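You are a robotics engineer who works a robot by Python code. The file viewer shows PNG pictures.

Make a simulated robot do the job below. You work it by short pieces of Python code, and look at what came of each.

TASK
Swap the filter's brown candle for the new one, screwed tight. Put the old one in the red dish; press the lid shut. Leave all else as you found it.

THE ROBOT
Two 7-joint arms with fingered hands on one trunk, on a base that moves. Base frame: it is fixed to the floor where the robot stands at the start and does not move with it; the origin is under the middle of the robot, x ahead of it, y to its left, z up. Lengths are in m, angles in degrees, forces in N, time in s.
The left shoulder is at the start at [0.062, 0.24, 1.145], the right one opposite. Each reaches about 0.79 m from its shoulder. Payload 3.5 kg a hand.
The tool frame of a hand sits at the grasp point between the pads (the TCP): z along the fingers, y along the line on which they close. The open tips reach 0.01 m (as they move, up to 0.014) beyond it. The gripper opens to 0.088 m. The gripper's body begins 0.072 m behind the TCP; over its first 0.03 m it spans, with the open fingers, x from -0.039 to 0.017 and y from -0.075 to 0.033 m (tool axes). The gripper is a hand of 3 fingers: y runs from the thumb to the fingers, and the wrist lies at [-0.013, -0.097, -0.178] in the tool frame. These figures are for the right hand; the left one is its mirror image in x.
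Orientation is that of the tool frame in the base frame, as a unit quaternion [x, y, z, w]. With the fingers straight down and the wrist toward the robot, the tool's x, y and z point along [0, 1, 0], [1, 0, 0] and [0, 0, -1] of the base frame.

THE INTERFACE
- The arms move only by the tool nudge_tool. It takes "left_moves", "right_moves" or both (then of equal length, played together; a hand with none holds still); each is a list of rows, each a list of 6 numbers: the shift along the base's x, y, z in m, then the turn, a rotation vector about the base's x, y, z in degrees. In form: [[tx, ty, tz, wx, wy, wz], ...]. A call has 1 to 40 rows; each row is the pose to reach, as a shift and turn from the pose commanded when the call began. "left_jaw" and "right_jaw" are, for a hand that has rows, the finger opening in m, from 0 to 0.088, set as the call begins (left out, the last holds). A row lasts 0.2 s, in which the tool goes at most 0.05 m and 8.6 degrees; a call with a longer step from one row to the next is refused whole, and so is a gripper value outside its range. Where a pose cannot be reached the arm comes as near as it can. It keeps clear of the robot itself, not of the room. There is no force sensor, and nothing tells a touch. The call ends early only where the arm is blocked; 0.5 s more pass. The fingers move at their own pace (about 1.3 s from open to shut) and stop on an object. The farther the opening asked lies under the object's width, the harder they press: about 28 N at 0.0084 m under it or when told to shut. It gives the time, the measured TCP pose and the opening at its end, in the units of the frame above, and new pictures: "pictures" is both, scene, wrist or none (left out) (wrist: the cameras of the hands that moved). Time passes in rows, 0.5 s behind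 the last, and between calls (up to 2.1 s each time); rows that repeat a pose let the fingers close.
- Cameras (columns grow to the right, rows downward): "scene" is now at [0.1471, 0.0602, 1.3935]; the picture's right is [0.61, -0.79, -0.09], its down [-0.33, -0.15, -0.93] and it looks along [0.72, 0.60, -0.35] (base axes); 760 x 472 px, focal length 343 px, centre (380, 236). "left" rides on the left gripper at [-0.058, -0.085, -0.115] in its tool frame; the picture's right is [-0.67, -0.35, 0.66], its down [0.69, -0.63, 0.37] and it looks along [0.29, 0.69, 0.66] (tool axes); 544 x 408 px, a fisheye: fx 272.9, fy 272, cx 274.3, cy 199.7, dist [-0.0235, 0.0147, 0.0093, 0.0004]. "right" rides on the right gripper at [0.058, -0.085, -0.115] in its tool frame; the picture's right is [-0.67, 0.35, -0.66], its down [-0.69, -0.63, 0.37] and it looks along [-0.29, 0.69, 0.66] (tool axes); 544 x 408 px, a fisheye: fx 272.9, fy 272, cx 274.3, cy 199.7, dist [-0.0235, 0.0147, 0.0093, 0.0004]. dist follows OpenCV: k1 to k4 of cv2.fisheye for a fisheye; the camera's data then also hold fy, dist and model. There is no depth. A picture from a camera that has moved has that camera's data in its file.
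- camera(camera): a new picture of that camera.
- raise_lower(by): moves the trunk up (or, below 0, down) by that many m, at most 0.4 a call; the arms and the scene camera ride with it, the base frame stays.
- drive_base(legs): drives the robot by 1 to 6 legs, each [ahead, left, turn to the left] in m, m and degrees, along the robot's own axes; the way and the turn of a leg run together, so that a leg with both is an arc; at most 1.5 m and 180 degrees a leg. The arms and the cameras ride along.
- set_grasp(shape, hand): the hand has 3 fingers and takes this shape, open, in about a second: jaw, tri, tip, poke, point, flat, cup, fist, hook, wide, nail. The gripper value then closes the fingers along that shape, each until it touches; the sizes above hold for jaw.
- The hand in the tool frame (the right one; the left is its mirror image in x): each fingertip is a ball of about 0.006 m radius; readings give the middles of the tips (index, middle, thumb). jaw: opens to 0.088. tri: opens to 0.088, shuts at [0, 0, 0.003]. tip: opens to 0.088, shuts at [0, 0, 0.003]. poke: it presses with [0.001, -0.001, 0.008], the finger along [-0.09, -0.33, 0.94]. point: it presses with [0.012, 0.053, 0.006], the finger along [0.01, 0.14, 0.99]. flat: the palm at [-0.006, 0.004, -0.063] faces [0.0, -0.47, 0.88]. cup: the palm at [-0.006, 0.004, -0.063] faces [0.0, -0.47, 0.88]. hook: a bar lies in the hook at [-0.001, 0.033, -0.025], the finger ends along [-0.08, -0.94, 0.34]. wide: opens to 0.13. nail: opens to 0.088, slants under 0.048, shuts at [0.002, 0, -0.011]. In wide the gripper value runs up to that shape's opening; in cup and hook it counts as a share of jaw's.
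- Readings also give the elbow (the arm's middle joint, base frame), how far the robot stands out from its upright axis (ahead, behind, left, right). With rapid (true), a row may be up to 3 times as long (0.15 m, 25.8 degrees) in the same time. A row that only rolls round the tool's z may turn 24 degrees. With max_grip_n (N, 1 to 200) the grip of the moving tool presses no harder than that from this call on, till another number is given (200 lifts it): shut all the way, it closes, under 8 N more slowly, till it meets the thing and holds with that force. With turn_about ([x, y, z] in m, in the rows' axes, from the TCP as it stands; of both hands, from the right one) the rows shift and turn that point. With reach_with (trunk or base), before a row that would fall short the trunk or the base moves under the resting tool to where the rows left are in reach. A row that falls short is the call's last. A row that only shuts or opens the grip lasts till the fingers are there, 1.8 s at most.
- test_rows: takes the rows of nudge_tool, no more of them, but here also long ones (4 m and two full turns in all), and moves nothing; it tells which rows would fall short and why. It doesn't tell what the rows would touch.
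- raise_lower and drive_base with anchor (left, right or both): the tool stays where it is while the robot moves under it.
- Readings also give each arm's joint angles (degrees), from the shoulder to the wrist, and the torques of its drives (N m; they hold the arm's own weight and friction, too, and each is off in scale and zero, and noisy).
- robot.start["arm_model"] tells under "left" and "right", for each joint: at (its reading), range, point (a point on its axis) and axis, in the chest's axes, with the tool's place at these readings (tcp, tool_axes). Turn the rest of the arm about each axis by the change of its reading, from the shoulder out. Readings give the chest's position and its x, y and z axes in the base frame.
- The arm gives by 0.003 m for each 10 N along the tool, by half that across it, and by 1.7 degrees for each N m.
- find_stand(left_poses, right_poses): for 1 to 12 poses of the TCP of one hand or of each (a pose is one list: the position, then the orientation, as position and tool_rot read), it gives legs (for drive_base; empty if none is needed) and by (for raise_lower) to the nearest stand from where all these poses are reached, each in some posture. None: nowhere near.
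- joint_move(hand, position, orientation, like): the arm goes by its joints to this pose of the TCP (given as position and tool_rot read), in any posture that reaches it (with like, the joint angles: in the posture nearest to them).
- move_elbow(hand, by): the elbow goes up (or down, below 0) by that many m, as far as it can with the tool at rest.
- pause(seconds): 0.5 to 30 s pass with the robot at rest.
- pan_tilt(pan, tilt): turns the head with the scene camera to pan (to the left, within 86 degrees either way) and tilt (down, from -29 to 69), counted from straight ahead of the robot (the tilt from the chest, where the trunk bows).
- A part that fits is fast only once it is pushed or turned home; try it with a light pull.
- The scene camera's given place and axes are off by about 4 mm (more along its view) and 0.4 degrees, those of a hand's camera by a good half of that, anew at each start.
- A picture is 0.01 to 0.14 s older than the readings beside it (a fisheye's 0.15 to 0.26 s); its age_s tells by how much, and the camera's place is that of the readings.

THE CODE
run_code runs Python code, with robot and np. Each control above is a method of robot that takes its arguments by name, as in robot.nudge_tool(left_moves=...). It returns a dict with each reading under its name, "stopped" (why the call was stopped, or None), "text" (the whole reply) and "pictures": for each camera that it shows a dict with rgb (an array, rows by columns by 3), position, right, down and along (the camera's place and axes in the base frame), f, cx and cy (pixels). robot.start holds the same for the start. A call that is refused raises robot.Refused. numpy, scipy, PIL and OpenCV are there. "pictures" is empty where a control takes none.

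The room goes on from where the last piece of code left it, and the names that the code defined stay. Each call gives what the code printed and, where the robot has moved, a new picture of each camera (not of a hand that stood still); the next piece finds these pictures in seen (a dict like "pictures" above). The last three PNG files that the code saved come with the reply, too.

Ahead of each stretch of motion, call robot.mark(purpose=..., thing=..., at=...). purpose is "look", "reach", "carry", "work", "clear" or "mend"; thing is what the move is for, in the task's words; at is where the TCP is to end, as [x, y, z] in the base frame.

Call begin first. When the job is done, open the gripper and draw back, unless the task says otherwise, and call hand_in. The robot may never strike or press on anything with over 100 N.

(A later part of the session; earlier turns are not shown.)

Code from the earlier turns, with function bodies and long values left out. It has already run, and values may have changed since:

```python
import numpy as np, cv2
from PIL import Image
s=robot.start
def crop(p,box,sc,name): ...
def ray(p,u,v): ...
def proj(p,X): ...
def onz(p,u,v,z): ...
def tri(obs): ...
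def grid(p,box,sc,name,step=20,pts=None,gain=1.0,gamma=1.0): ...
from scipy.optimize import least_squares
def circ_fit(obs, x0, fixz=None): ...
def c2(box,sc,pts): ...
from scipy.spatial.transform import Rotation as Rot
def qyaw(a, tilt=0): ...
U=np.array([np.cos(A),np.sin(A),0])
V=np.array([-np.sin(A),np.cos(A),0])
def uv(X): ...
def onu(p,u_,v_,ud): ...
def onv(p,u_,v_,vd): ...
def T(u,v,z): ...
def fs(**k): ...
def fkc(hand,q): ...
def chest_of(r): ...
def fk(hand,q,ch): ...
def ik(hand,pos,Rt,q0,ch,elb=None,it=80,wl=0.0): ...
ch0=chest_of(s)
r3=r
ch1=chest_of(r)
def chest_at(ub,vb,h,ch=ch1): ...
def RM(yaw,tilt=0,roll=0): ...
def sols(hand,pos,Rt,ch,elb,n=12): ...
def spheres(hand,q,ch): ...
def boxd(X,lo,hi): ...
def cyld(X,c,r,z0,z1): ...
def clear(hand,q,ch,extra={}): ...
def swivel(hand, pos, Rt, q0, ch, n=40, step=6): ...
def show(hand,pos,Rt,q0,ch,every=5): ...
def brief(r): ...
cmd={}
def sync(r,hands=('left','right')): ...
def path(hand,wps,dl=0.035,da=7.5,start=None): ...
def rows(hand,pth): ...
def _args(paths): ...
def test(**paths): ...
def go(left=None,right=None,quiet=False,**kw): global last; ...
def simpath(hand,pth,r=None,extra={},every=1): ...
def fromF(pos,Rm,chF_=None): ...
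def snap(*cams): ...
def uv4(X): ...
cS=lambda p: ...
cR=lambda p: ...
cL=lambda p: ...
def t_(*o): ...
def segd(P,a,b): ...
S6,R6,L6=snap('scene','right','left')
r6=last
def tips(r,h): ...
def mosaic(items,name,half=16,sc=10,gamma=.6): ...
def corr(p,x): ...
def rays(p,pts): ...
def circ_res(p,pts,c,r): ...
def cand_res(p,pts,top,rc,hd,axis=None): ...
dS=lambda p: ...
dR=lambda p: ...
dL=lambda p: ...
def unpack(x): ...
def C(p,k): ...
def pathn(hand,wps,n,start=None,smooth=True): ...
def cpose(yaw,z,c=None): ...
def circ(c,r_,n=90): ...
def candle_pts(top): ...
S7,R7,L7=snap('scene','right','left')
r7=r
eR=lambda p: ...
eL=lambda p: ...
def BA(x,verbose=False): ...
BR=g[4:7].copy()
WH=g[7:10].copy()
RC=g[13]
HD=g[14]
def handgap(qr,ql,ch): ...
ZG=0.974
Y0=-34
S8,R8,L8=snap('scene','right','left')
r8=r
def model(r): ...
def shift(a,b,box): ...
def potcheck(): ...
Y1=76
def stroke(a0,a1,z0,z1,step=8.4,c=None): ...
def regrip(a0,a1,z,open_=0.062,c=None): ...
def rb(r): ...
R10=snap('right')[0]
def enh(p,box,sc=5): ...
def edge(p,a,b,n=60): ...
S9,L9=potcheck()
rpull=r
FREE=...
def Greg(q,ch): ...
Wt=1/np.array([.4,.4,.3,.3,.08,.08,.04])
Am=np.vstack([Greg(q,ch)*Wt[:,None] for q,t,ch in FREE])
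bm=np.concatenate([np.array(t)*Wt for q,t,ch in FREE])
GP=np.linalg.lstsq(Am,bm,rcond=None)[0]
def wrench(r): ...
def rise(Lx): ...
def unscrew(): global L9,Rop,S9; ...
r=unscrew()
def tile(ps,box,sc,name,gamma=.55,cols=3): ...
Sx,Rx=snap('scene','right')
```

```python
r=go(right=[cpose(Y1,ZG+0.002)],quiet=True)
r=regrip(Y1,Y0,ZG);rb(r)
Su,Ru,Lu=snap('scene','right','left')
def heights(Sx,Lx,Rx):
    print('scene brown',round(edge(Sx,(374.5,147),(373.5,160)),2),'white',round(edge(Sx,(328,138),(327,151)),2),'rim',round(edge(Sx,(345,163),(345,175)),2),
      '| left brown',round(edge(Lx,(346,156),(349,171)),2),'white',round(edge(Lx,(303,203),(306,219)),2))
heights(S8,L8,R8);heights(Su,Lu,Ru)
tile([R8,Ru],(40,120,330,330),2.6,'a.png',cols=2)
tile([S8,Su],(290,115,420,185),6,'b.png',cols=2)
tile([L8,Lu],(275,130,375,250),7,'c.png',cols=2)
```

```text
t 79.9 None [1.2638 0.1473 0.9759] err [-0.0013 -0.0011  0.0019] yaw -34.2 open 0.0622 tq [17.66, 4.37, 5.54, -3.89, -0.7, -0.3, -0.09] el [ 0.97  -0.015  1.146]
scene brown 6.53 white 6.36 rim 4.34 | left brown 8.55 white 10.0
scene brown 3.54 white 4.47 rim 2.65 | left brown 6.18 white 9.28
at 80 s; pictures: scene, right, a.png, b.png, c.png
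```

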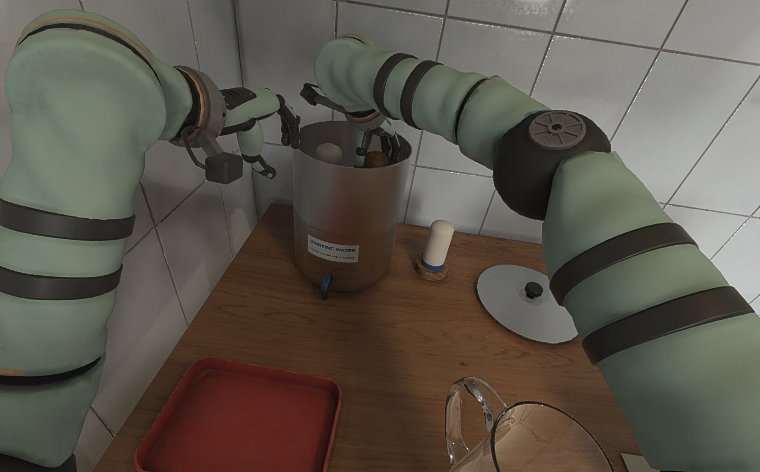

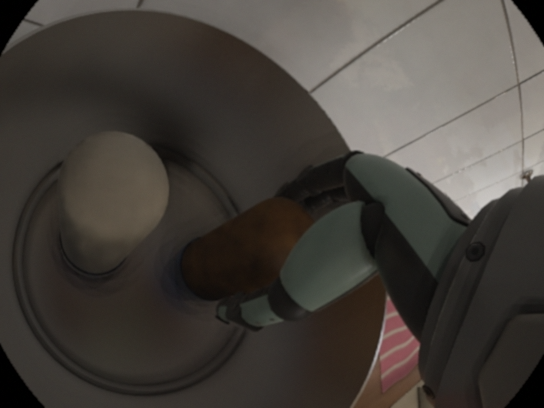

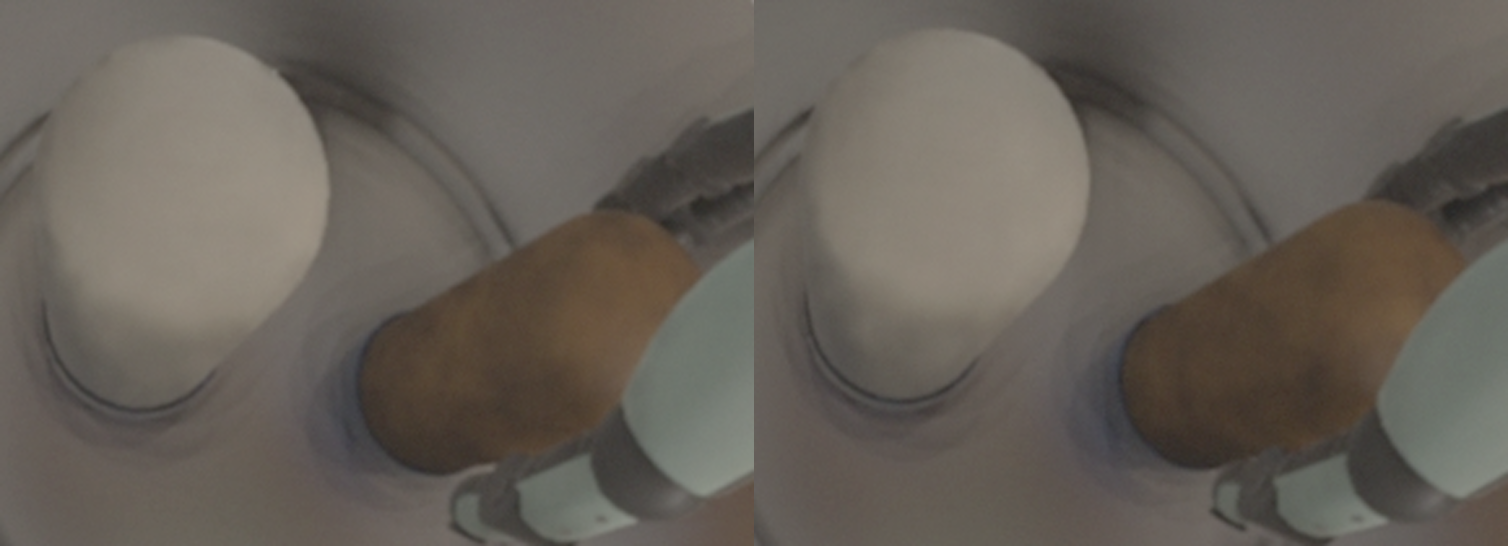

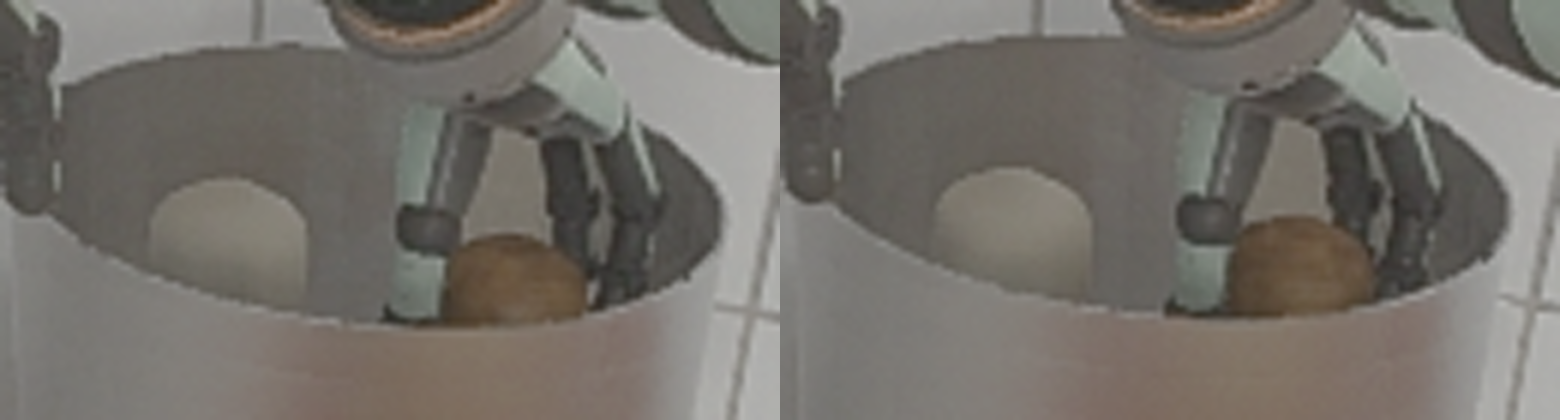

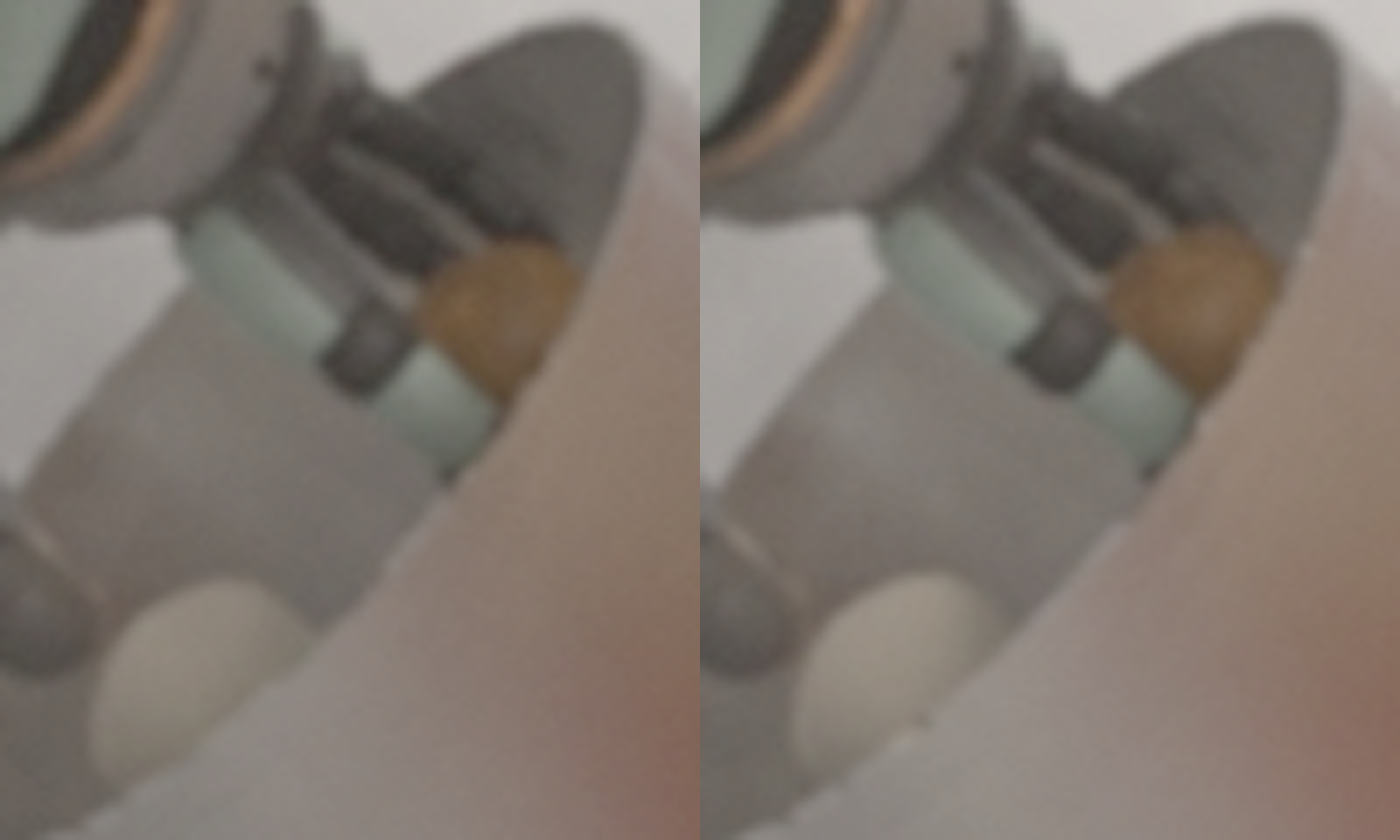

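```python
Rt8=Rot.from_quat(r8['right_tool_rot']).as_matrix();pt8=np.array(r8['right_position'])
R8c=C(R8,'r');CAMT={k:Rt8.T@np.array(R8c[k]) for k in ('right','down','along')};CAMT['position']=Rt8.T@(R8c['position']-pt8)
print(CAMT)
def cam_at(p,pose):
    q=dict(p);P,Rm=pose
    for k in ('right','down','along'): q[k]=Rm@CAMT[k]
    q['position']=P+Rm@CAMT['position'];return q
def find_edges(p,pts,nrm,rng_=7,blur=1.0):
    im=cv2.GaussianBlur(np.sqrt(p['rgb'].astype(np.float32)),(0,0),blur);t=np.arange(-rng_,rng_+.01,.25);out=[];st=[]
    for w,n in zip(pts,nrm):
        tg=np.array([-n[1],n[0]]);pr_=0
        for k in (-1.5,0,1.5):
            P=w+t[:,None]*n+k*tg;pr_=pr_+cv2.remap(im,P[:,0].astype(np.float32)[None],P[:,1].astype(np.float32)[None],cv2.INTER_LINEAR)[0]
        gr=np.linalg.norm(np.gradient(pr_,axis=0),axis=1)/3*4;i=np.argmax(gr);lo,hi=max(i-6,0),min(i+7,len(t));ww=gr[lo:hi]**3
        out.append(w+n*(t[lo:hi]*ww).sum()/ww.sum());st.append(gr[i])
    return np.array(out),np.array(st)
def sil(p,top,L=0.1,axis=None):
    # silhouette of dome + barrel, as pixels and outward normals
    P=[]
    for a in np.linspace(0,np.pi/2,12): P.append(circ(np.array([0,0,-HD+HD*np.sin(a)]),RC*np.cos(a)+1e-5,90))
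    for z in np.linspace(-L,-HD,14): P.append(circ(np.array([0,0,z]),RC,90))
    P=np.vstack(P)
    if axis is not None: P=P@Rot.align_vectors([axis],[[0,0,1]])[0].as_matrix().T
    q=proj(p,P+top).astype(np.float32);h=cv2.convexHull(q)[:,0,:].astype(float);c=h.mean(0)
    hh=np.vstack([h,h[:1]]);d=np.r_[0,np.cumsum(np.linalg.norm(np.diff(hh,axis=0),axis=1))];t=np.arange(0,d[-1],5.)
    f=lambda t:np.stack([np.interp(t%d[-1],d,hh[:,0]),np.interp(t%d[-1],d,hh[:,1])],1)
    w=f(t);tg=f(t+2)-f(t-2);n=np.stack([tg[:,1],-tg[:,0]],1);n/=np.linalg.norm(n,axis=1)[:,None];n*=np.sign(((w-c)*n).sum(1))[:,None]
    return w,n
def hullres(p,top,pts,L=0.1,axis=None):
    w,n=sil(p,top,L,axis);i=np.argmin(((pts[:,None]-w[None])**2).sum(2),1);return ((pts-w[i])*n[i]).sum(1)
def fit_cand(p,top,keep,L=0.1,free=(0,1),rng_=7):
    w,n=sil(p,top,L);m=np.array([keep(*x) for x in w]);e,st=find_edges(p,w[m],n[m],rng_);e=e[st>0.08]
    def f(x):
        t=top.copy();t[list(free)]+=x;return hullres(p,t,e,L)
    o=least_squares(f,np.zeros(len(free)),x_scale=.001,diff_step=None,loss='soft_l1',f_scale=.5,jac=lambda x:np.stack([(f(x+d)-f(x-d))/(6e-4) for d in np.eye(len(free))*3e-4],1))
    t=top.copy();t[list(free)]+=o.x;return t,e,float(np.median(np.abs(o.fun)))
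kb=lambda u,v:(v<298 and u<215) or (v<228 and u<262) or (v<222 and 262<=u<302)
for n_,p,dz in (('R8',R8,0),('R10',R10,.0004),('Rop',Rop,.0019-.001),('Ru',Ru,.0023)):
    pc=cam_at(p,cpose(Y0,ZG));tb,e,res=fit_cand(pc,BR+[0,0,dz],kb);tw,e2,res2=fit_cand(pc,WH.copy(),lambda u,v:True)
    print(n_,'brown',uv4(tb-BR),round(res,2),'white',uv4(tw-WH),round(res2,2))
grid(Ru,(40,120,330,330),4,'a.png',gamma=.55,pts=np.vstack([e,e2]))
```

```text
{'right': array([-0.67192944,  0.35231244, -0.65144975]), 'down': array([-0.68440539, -0.63151299,  0.36439073]), 'along': array([-0.28301959,  0.69070058,  0.6654567 ]), 'position': array([ 0.05829689, -0.08472185, -0.11913862])}
R8 brown [0.0005 0.0024 0.    ] 0.46 white [0.0007 0.002  0.    ] 0.42
R10 brown [0.0002 0.0035 0.0004] 0.5 white [0.0013 0.0025 0.    ] 0.85
Rop brown [-0.0019  0.0026  0.0009] 0.59 white [0.0009 0.0022 0.    ] 1.13
Ru brown [0.0022 0.0009 0.0023] 0.31 white [0.0027 0.001  0.    ] 0.93
at 80 s; pictures: a.png
```

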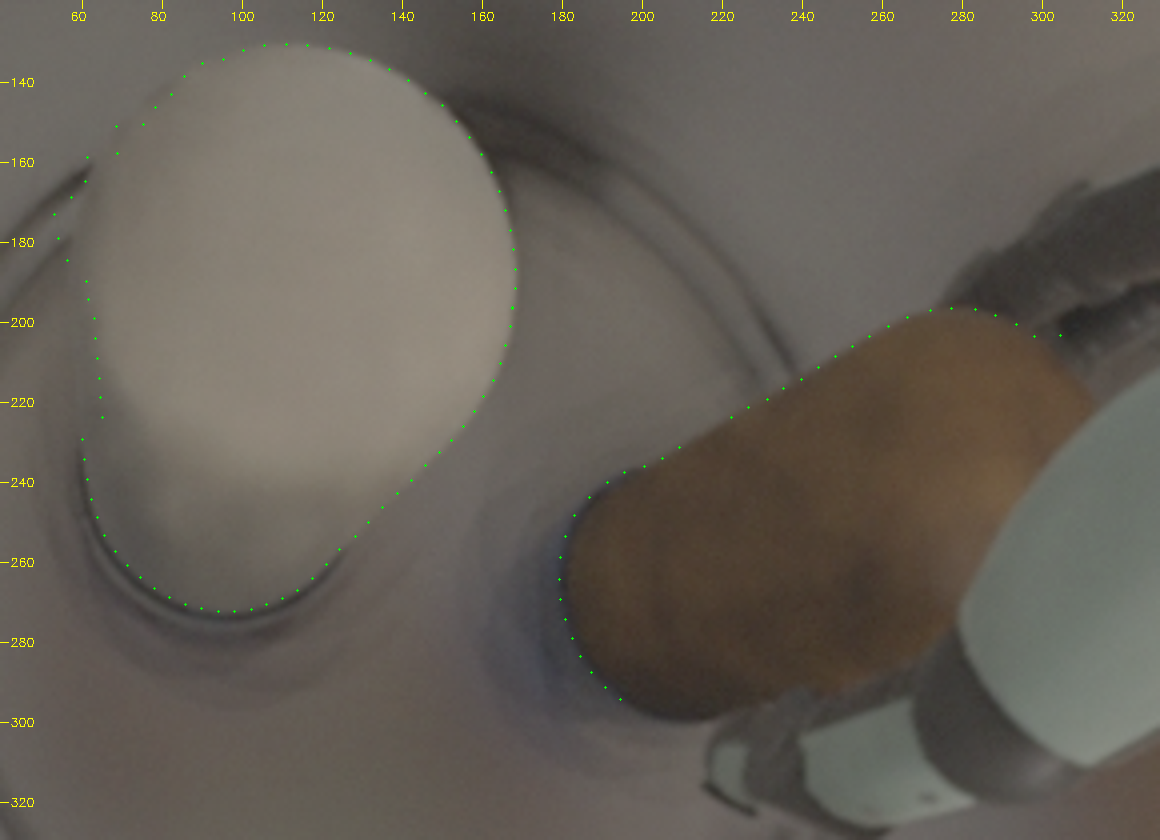

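```python
BR0=BR.copy();BR=BR+0.0015*U+0.001*V
r=go(right=[cpose(Y0,ZG)]*2+stroke(Y0,Y1,ZG,ZG+0.0035),right_jaw=0.0,quiet=True);rb(r);wrench(r);S9,L9=potcheck();rise(L9)
grid(L9,(240,90,480,350),4,'b.png',gamma=.65,pts=proj(C(L9,'l'),model(r)))
```

```text
t 83.5 None [1.2645 0.148  0.9773] err [ 0.0002 -0.0005 -0.0002] yaw 76.0 open 0.0341 tq [21.16, 4.5, 7.16, 0.3, 0.86, 0.69, -0.09] el [ 0.994 -0.073  1.1  ]
  hand exerts F(u,v,z) [1.9 1.3 5.7] M [-0.21  0.56  0.42] dt [ 3.02 -0.69  2.49 -0.44  0.57  0.26 -0.02]
left cam: label ([0.20000000298023224, 0.20000000298023224], 0.94) tap ([-0.5, 0.4000000059604645], 0.81) white ([-1.0, 0.30000001192092896], 0.77) ref new candle ([-0.0, -0.0], 1.0)
brown rise px 2.52
at 84 s; pictures: scene, right, b.png
```

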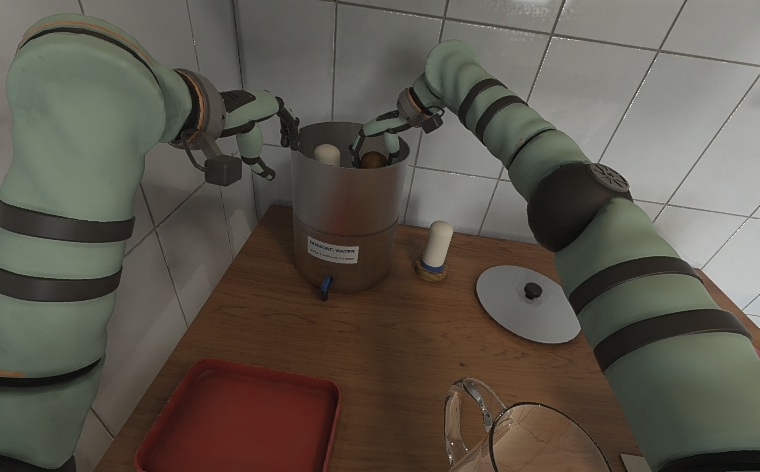

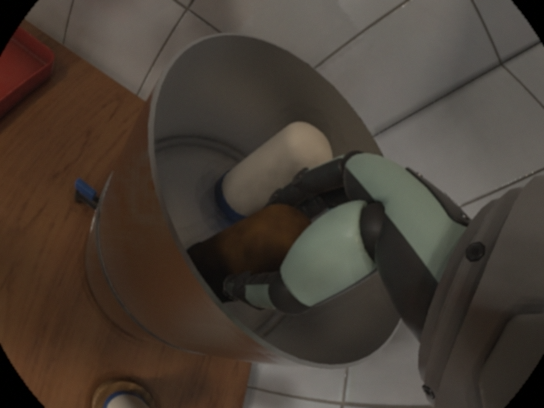

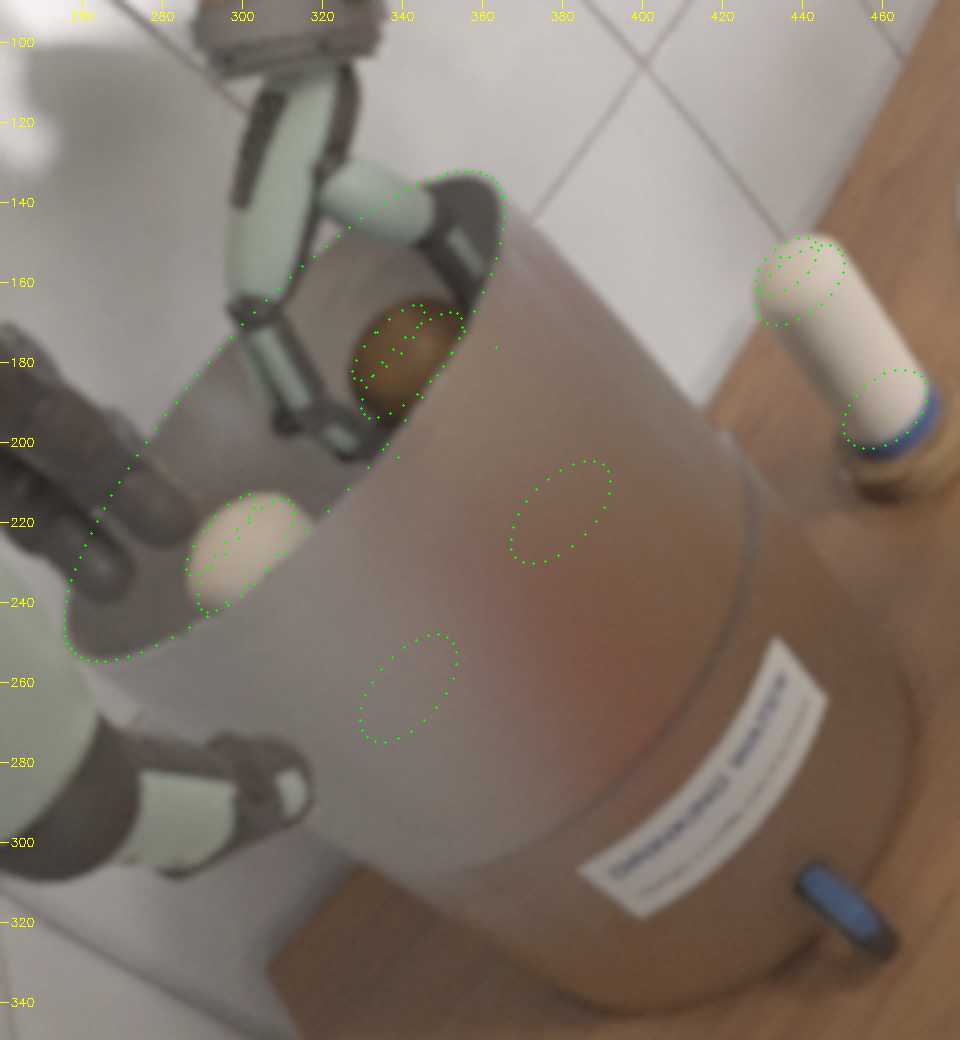

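```python
Sx,Rx=snap('scene','right')
grid(Sx,(280,110,420,310),5,'a.png',gamma=.7,step=0)
grid(Rx,(60,120,300,408),4,'b.png',gamma=.6,step=0)
```

```text
at 84 s; pictures: a.png, b.png
```

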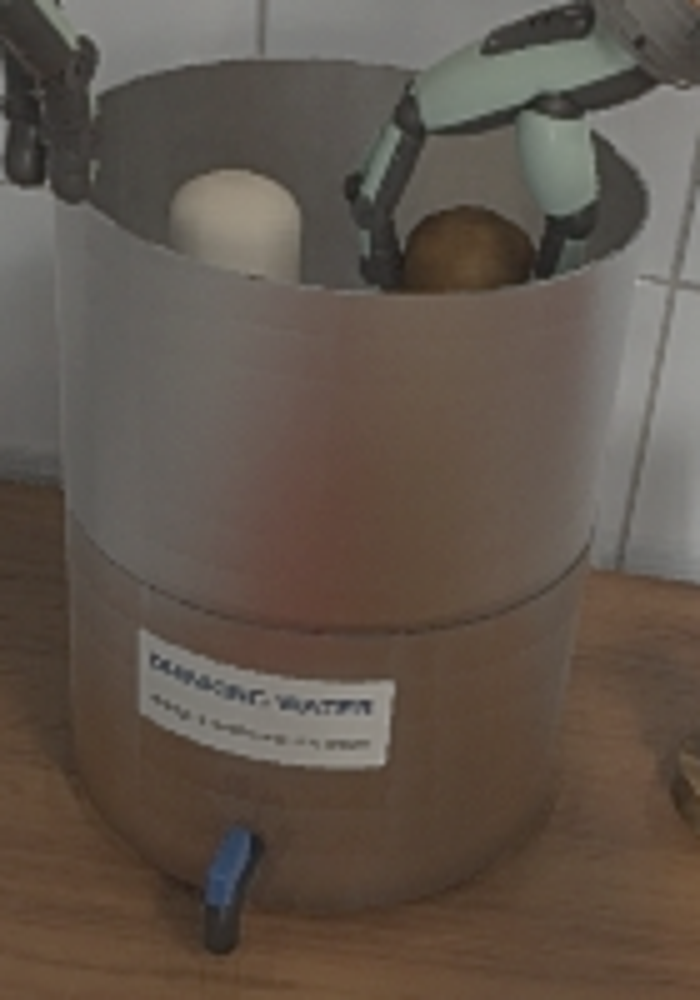

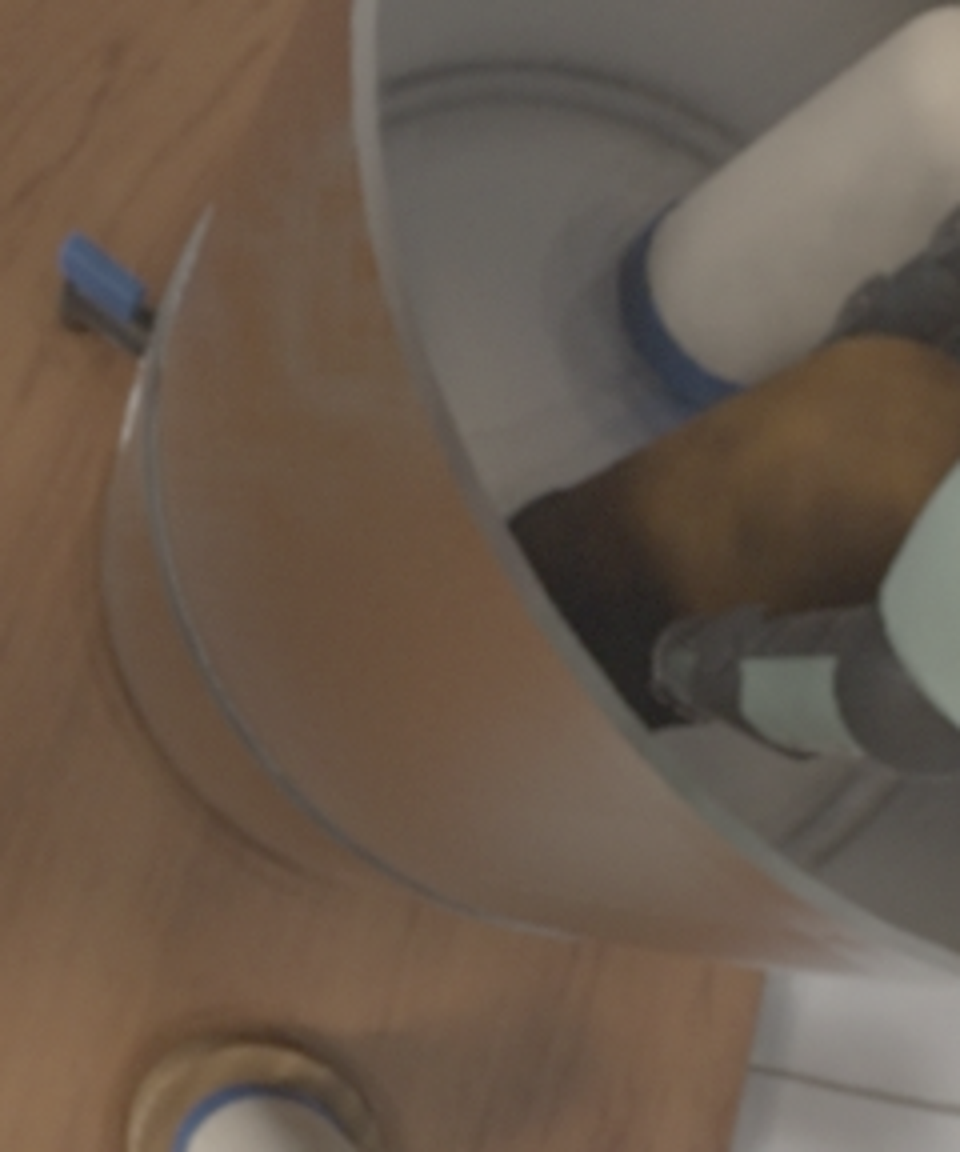

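```python
BR=BR0+0.001*U+0.0006*V
def unscrew(pull=0.0035):
    global S9,L9,Ru,Su,Lu
    r=regrip(Y1,Y0,ZG+0.001);Su,Ru,Lu=snap('scene','right','left');heights(Su,Lu,Ru)
    r=go(right=[cmd['right']]+stroke(Y0,Y1,ZG+0.001,ZG+0.001+pull),right_jaw=0.0,quiet=True);rb(r);wrench(r);S9,L9=potcheck();rise(L9)
    grid(L9,(240,90,480,350),3,'b.png',gamma=.65,pts=proj(C(L9,'l'),model(r)));return r
r=unscrew()
```

```text
scene brown 0.81 white 2.51 rim 0.39 | left brown 8.13 white 10.55
t 90.9 None [1.2639 0.1459 0.9765] err [ 0.0001 -0.0022 -0.002 ] yaw 76.3 open 0.0355 tq [21.39, 3.46, 8.42, 1.99, 1.94, 0.89, 0.15] el [ 0.993 -0.076  1.102]
  hand exerts F(u,v,z) [-5.6  1.8  5.6] M [0.37 0.11 0.16] dt [ 3.34 -1.6   3.55  1.63  1.65  0.46  0.22]
left cam: label ([-0.30000001192092896, -0.20000000298023224], 0.95) tap ([-1.100000023841858, 0.30000001192092896], 0.82) white ([-1.7999999523162842, 1.0], 0.8) ref new candle ([-0.4000000059604645, 0.0], 0.99)
brown rise px 2.59
at 91 s; pictures: scene, b.png
```

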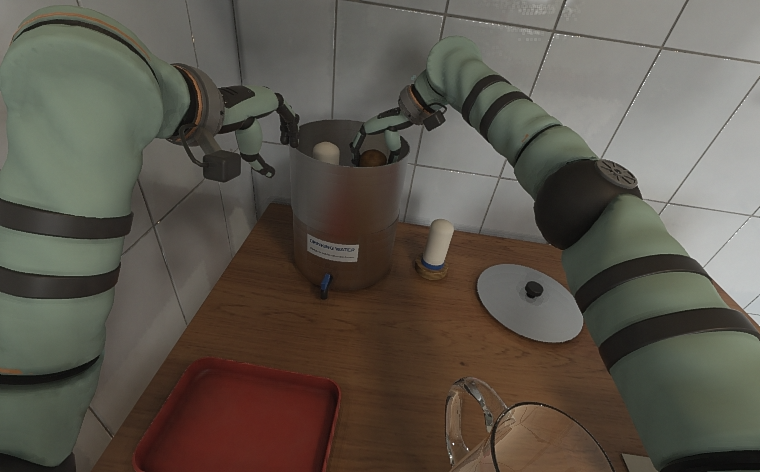

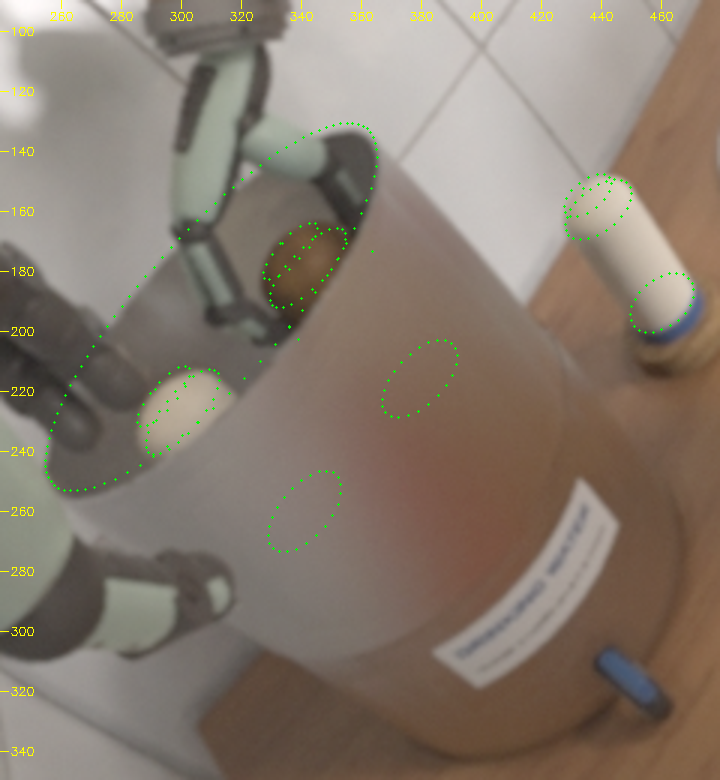

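```python
def dome_top(p,u0,u1,v0,v1):
    # highest point of a dome in the scene picture, from a parabola through its upper edge
    im=cv2.GaussianBlur(p['rgb'].astype(np.float32),(0,0),.6);us=[];vs=[]
    for u in range(u0,u1):
        col=im[v0:v1,u];gr=np.linalg.norm(np.gradient(col,axis=0),axis=1);i=np.argmax(gr);lo,hi=max(i-1,0),min(i+2,len(gr));w=gr[lo:hi]**2
        us.append(u);vs.append(v0+(np.arange(lo,hi)*w).sum()/w.sum())
    us=np.array(us);vs=np.array(vs);m=np.ones(len(us),bool)
    for _ in range(3):
        c=np.polyfit(us[m],vs[m],2);e=np.abs(np.polyval(c,us)-vs);m=e<max(.4,np.percentile(e,75))
    ut=-c[1]/2/c[0];return np.array([ut,np.polyval(c,ut)])
def sh(p,n=''):
    b=dome_top(p,367,382,146,160);w=dome_top(p,320,335,137,151);print(n,'brown',b.round(2),'white',w.round(2),'rise mm',round((9.1-(b[1]-w[1]))*2.0,1))
Sn=snap('scene')[0]
for n,p in (('S6',S6),('S7',S7),('S8',S8),('770 pulled',Sx),('770 open',Su),('880 pulled',Sn)): sh(p,n)
```

```text
S6 brown [373.13 153.56] white [326.51 144.52] rise mm 0.1
S7 brown [373.45 152.92] white [326.65 143.79] rise mm -0.1
S8 brown [373.78 153.43] white [326.95 144.22] rise mm -0.2
770 pulled brown [372.81 150.66] white [325.99 143.58] rise mm 4.0
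770 open brown [373.57 147.81] white [326.36 140.36] rise mm 3.3
880 pulled brown [372.27 148.84] white [325.31 141.34] rise mm 3.2
at 91 s; pictures: none, as the robot has not moved
```

```python
def unscrew(pull=0.0035):
    global S9,L9,Ru,Su,Lu
    r=regrip(Y1,Y0,ZG+0.002);Su,Ru,Lu=snap('scene','right','left');sh(Su,'open')
    r=go(right=[cmd['right']]+stroke(Y0,Y1,ZG+0.002,ZG+0.002+pull),right_jaw=0.0,quiet=True);rb(r);wrench(r);S9,L9=potcheck();sh(S9,'pulled')
    return r
r=unscrew()
```

```text
open brown [372.2  153.74] white [325.44 146.32] rise mm 3.4
t 97.8 None [1.2636 0.149  0.9788] err [-0.0003  0.0009 -0.0007] yaw 76.3 open 0.0335 tq [19.94, 5.81, 6.54, -0.53, 0.62, 0.26, 0.05] el [ 0.991 -0.068  1.102]
  hand exerts F(u,v,z) [-0.6 -1.9  4.6] M [-0.02  0.43  0.19] dt [ 1.81  0.76  1.9  -0.79  0.33 -0.17  0.12]
left cam: label ([-0.30000001192092896, -0.30000001192092896], 0.95) tap ([-1.0, 0.10000000149011612], 0.82) white ([-1.0, 0.30000001192092896], 0.79) ref new candle ([-0.30000001192092896, -0.10000000149011612], 1.0)
pulled brown [372.72 150.67] white [325.91 143.35] rise mm 3.5
at 98 s; pictures: scene
```

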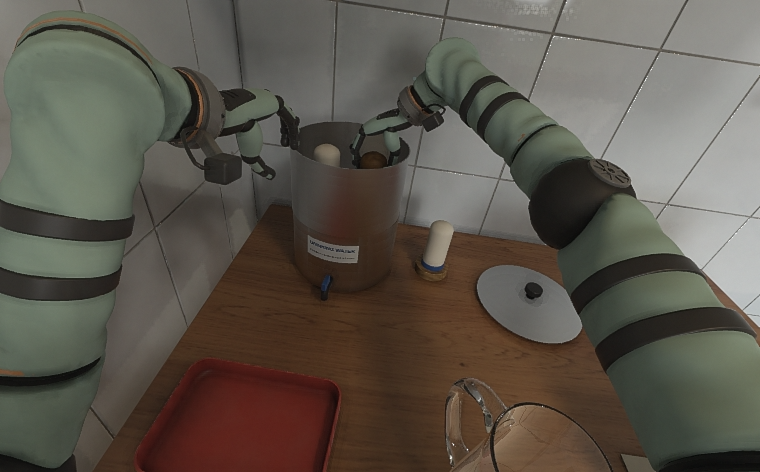

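```python
r=go(right=[cpose(Y1,ZG+0.008),cpose(Y1,ZG+0.0105)],quiet=True);rb(r);wrench(r);S9,L9=potcheck();sh(S9,'pulled')
grid(S9,(280,110,420,310),4,'a.png',gamma=.7,step=0)
```

```text
t 98.5 None [1.2642 0.1488 0.9814] err [ 0.0004  0.0007 -0.0031] yaw 76.1 open 0.0336 tq [23.25, 8.32, 7.89, -0.76, 0.84, 0.45, 0.1] el [ 0.991 -0.069  1.105]
  hand exerts F(u,v,z) [-2.2 -4.8 11. ] M [0.11 0.27 0.09] dt [ 5.13  3.32  3.22 -1.01  0.55  0.02  0.17]
left cam: label ([-0.4000000059604645, -0.30000001192092896], 0.95) tap ([-1.100000023841858, 0.20000000298023224], 0.81) white ([-1.5, 0.20000000298023224], 0.78) ref new candle ([-0.4000000059604645, -0.10000000149011612], 1.0)
pulled brown [372.78 149.81] white [325.76 142.68] rise mm 3.9
at 99 s; pictures: scene, a.png
```

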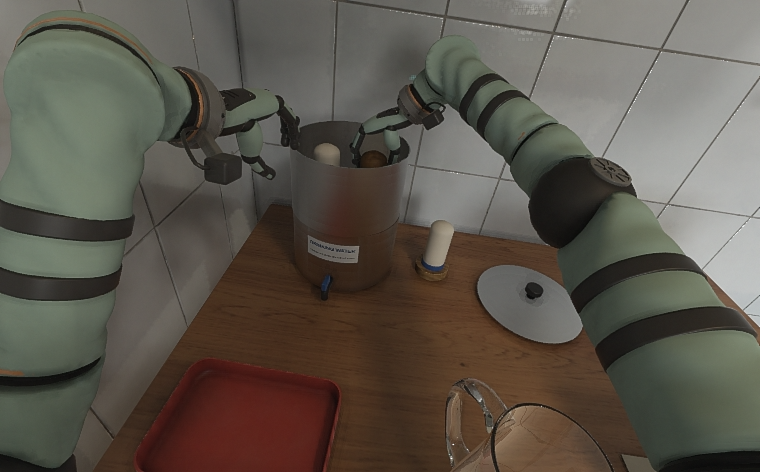

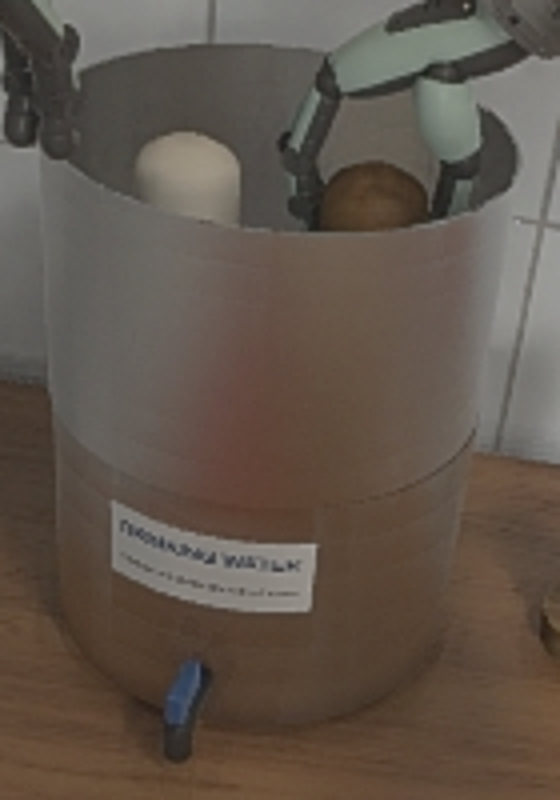

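```python
r=go(right=[cpose(Y1,ZG+0.006),cpose(Y1,ZG+0.003)],quiet=True)
def fit3(views,top,rng_=5,draw=None):
    t=top.copy()
    for it in range(2):
        E=[]
        for p,keep,wt in views:
            w,n=sil2(p,t);m=np.array([keep(*x) for x in w]);e,st=find_edges(p,w[m],n[m],rng_ if it==0 else 3,blur=.7);E.append(e[st>0.06])
        f=lambda x:np.concatenate([hullres(p,t+x,e)*wt for (p,_,wt),e in zip(views,E)])
        o=least_squares(f,np.zeros(3),x_scale=.001,loss='soft_l1',f_scale=.4,jac=lambda x:np.stack([(f(x+d)-f(x-d))/(6e-4) for d in np.eye(3)*3e-4],1));t=t+o.x
    return t,E
def sil2(p,top,L=0.1):
    w,n=sil(p,top,L)
    if p.get('model')!='fisheye' or True:
        w2=(w+np.roll(w,1,0))/2;n2=(n+np.roll(n,1,0));n2/=np.linalg.norm(n2,axis=1)[:,None];return np.vstack([w,w2]),np.vstack([n,n2])
def both(Sx,Lx,Rx,name):
    Sc,Lc,Rc=C(Sx,'s'),C(Lx,'l'),C(Rx,'r')
    pb=proj(Sc,BR0)[0];pw=proj(Sc,WH)[0]
    tb,E=fit3([(Sc,lambda u,v:v<pb[1]+6 and u>pb[0]-8,1.5),(Lc,lambda u,v:v<172 and u<355 and u>337,1),(Rc,kb,1)],BR0+[0,0,.002])
    tw,E2=fit3([(Sc,lambda u,v:v<pw[1]+10,1.5),(Lc,lambda u,v:v<232 and u<314 and u+v<535,1),(Rc,lambda u,v:u>90 and v<250,1)],WH.copy())
    print(name,'brown',uv4(tb-BR0),'white',uv4(tw-WH),'diff',uv4(tb-tw-(BR0-WH)));return tb,tw
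both(S8,L8,R8,'start');both(Su,Lu,Ru,'880')
tile([R8,Ru],(150,215,250,315),7,'a.png',cols=2,gamma=.45)
```

```text
start brown [-0.0001  0.0017  0.0014] white [ 0.0011  0.0006 -0.0019] diff [-0.0011  0.0011  0.0033]
880 brown [-0.003   0.0037  0.0056] white [ 0.0002  0.0026 -0.0017] diff [-0.0033  0.0011  0.0073]
at 99 s; pictures: scene, a.png
```

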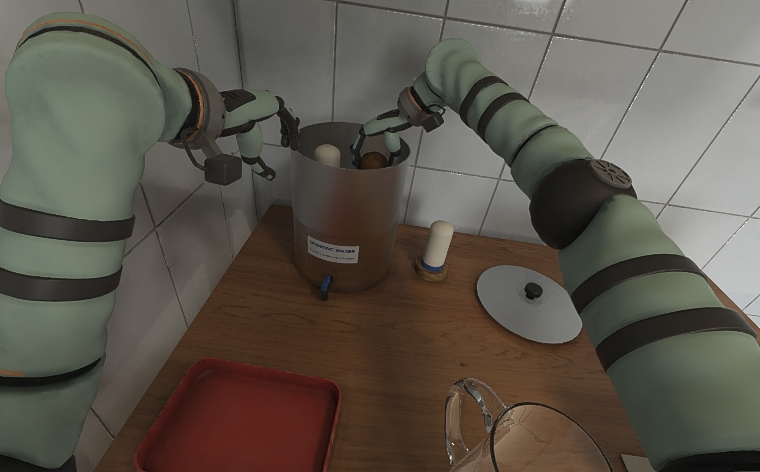

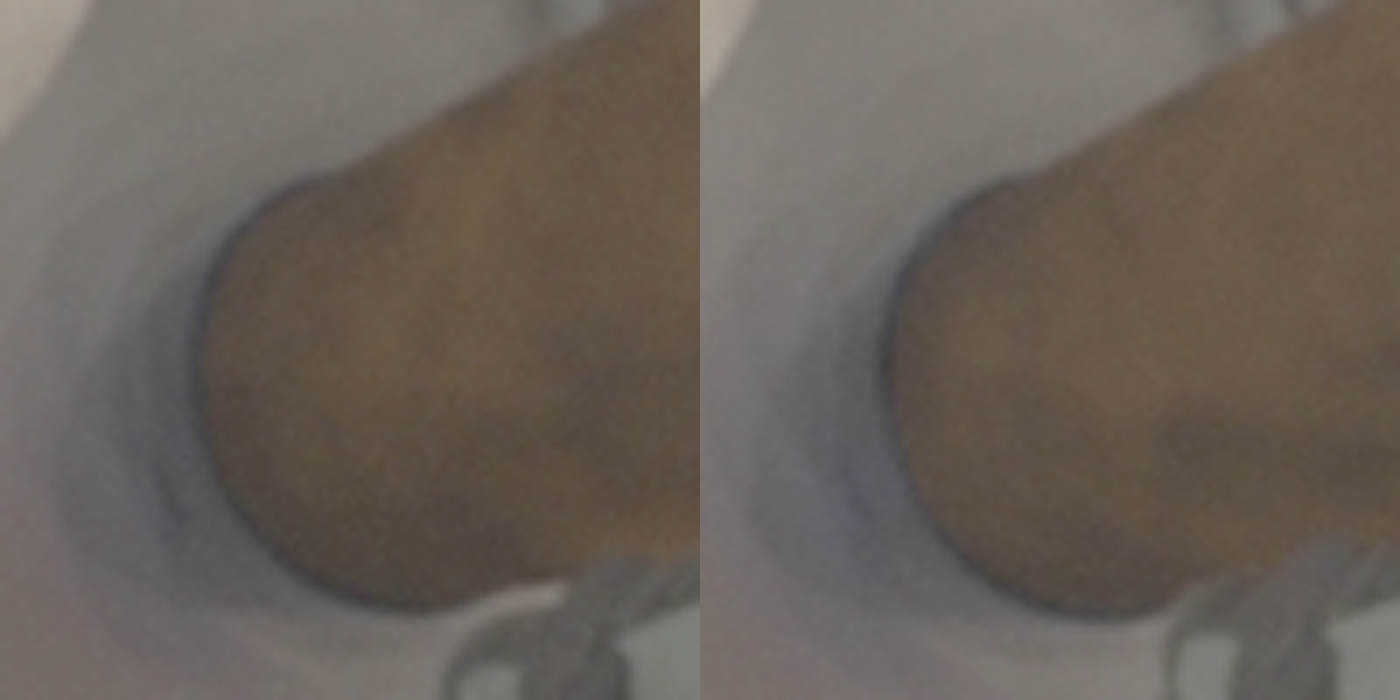

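```python
BR=BR0+0.0003*U+0.0015*V
def unscrew(pull=0.004):
    global S9,L9,Ru,Su,Lu
    r=regrip(Y1,Y0,ZG+0.002);Su,Ru,Lu=snap('scene','right','left');sh(Su,'open');both(Su,Lu,Ru,'open')
    r=go(right=[cmd['right']]+stroke(Y0,Y1,ZG+0.002,ZG+0.002+pull),right_jaw=0.0,quiet=True);rb(r);wrench(r);S9,L9=potcheck();sh(S9,'pulled')
    return r
r=unscrew()
```

```text
open brown [373.23 151.33] white [325.99 143.74] rise mm 3.0
open brown [-0.003   0.0036  0.0046] white [ 0.0006  0.0027 -0.0023] diff [-0.0035  0.0009  0.007 ]
t 106.6 None [1.2625 0.1502 0.9775] err [-0.0006  0.0012 -0.0025] yaw 76.1 open 0.0338 tq [22.3, 9.78, 7.76, 0.81, 0.57, 0.61, -0.04] el [ 0.993 -0.073  1.102]
  hand exerts F(u,v,z) [-4.9 -6.   9.1] M [ 0.49 -0.63 -0.28] dt [4.17 4.65 2.96 0.32 0.29 0.18 0.03]
left cam: label ([-0.30000001192092896, -0.20000000298023224], 0.95) tap ([-1.0, 0.20000000298023224], 0.81) white ([-1.600000023841858, 0.800000011920929], 0.79) ref new candle ([-0.4000000059604645, 0.10000000149011612], 1.0)
pulled brown [372.56 150.59] white [325.79 143.92] rise mm 4.9
at 107 s; pictures: scene
```

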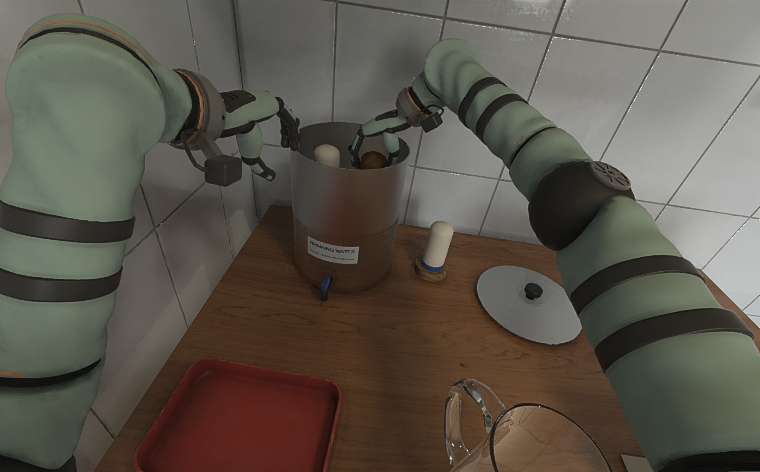

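```python
R990,S990,L990=Ru,Su,Lu
r=go(right=[cpose(Y1,ZG+0.003)],quiet=True)
r=regrip(Y1,Y0,ZG+0.002);Su,Ru,Lu=snap('scene','right','left');sh(Su,'open');both(Su,Lu,Ru,'open')
R1100=Ru
def climb(p,z):
    pc=cam_at(p,cpose(Y0,z,BR0))
    kw=lambda u,v:(u>100 and v<140) or (u>150 and 165<v<235) or (u>115 and 225<v<252)
    kd=lambda u,v:(v<228 and 215<u<262) or (v<222 and 262<=u<304)
    kf=lambda u,v:(u<192 and 245<v<292)
    tw=WH.copy();tb=BR0+[0,0,.002]
    for it in range(2):
        w,n=sil2(pc,tw);m=np.array([kw(*x) for x in w]);ew,st=find_edges(p,w[m],n[m],7 if it==0 else 3)
        w,n=sil2(pc,tb);m=np.array([kd(*x) or kf(*x) for x in w]);eb,st=find_edges(p,w[m],n[m],7 if it==0 else 3)
        def mk(x):
            a=WH+[x[0],x[1],0];d=Rot.from_euler('z',x[2]*10).as_matrix()@(BR0-WH);return a,a+d+[0,0,x[3]]
        def f(x):
            a,b=mk(x);return np.r_[hullres(pc,a,ew),hullres(pc,b,eb)]
        o=least_squares(f,np.zeros(4),x_scale=.001,loss='soft_l1',f_scale=.5,jac=lambda x:np.stack([(f(x+d)-f(x-d))/(6e-4) for d in np.eye(4)*3e-4],1));tw,tb=mk(o.x)
    return (o.x[3]*1000).round(2),np.degrees(o.x[2]*10).round(1),np.median(np.abs(o.fun)).round(2),uv4(tb-BR0)
for n_,p,z in (('0',R8,ZG),('110',R10,ZG),('550',Rop,ZG+.001),('990',R990,ZG+.002),('1100',R1100,ZG+.002)): print(n_,climb(p,z))
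tile([R8,Rop,R990,R1100],(40,120,330,330),2.4,'a.png',cols=2)
```

```text
open brown [372.52 152.61] white [325.73 145.95] rise mm 4.9
open brown [-0.0001  0.0027  0.0065] white [ 0.0018  0.002  -0.0012] diff [-0.0019  0.0007  0.0077]
0 (np.float64(0.46), np.float64(0.1), np.float64(0.22), array([0.0005, 0.0022, 0.0005]))
110 (np.float64(0.75), np.float64(-0.7), np.float64(0.18), array([0.0002, 0.0033, 0.0007]))
550 (np.float64(2.66), np.float64(-2.1), np.float64(0.31), array([-0.0021,  0.0027,  0.0027]))
990 (np.float64(4.35), np.float64(-1.7), np.float64(0.29), array([-0.0014,  0.0029,  0.0043]))
1100 (np.float64(5.97), np.float64(-0.5), np.float64(0.22), array([0.0013, 0.0029, 0.006 ]))
at 110 s; pictures: scene, right, a.png
```

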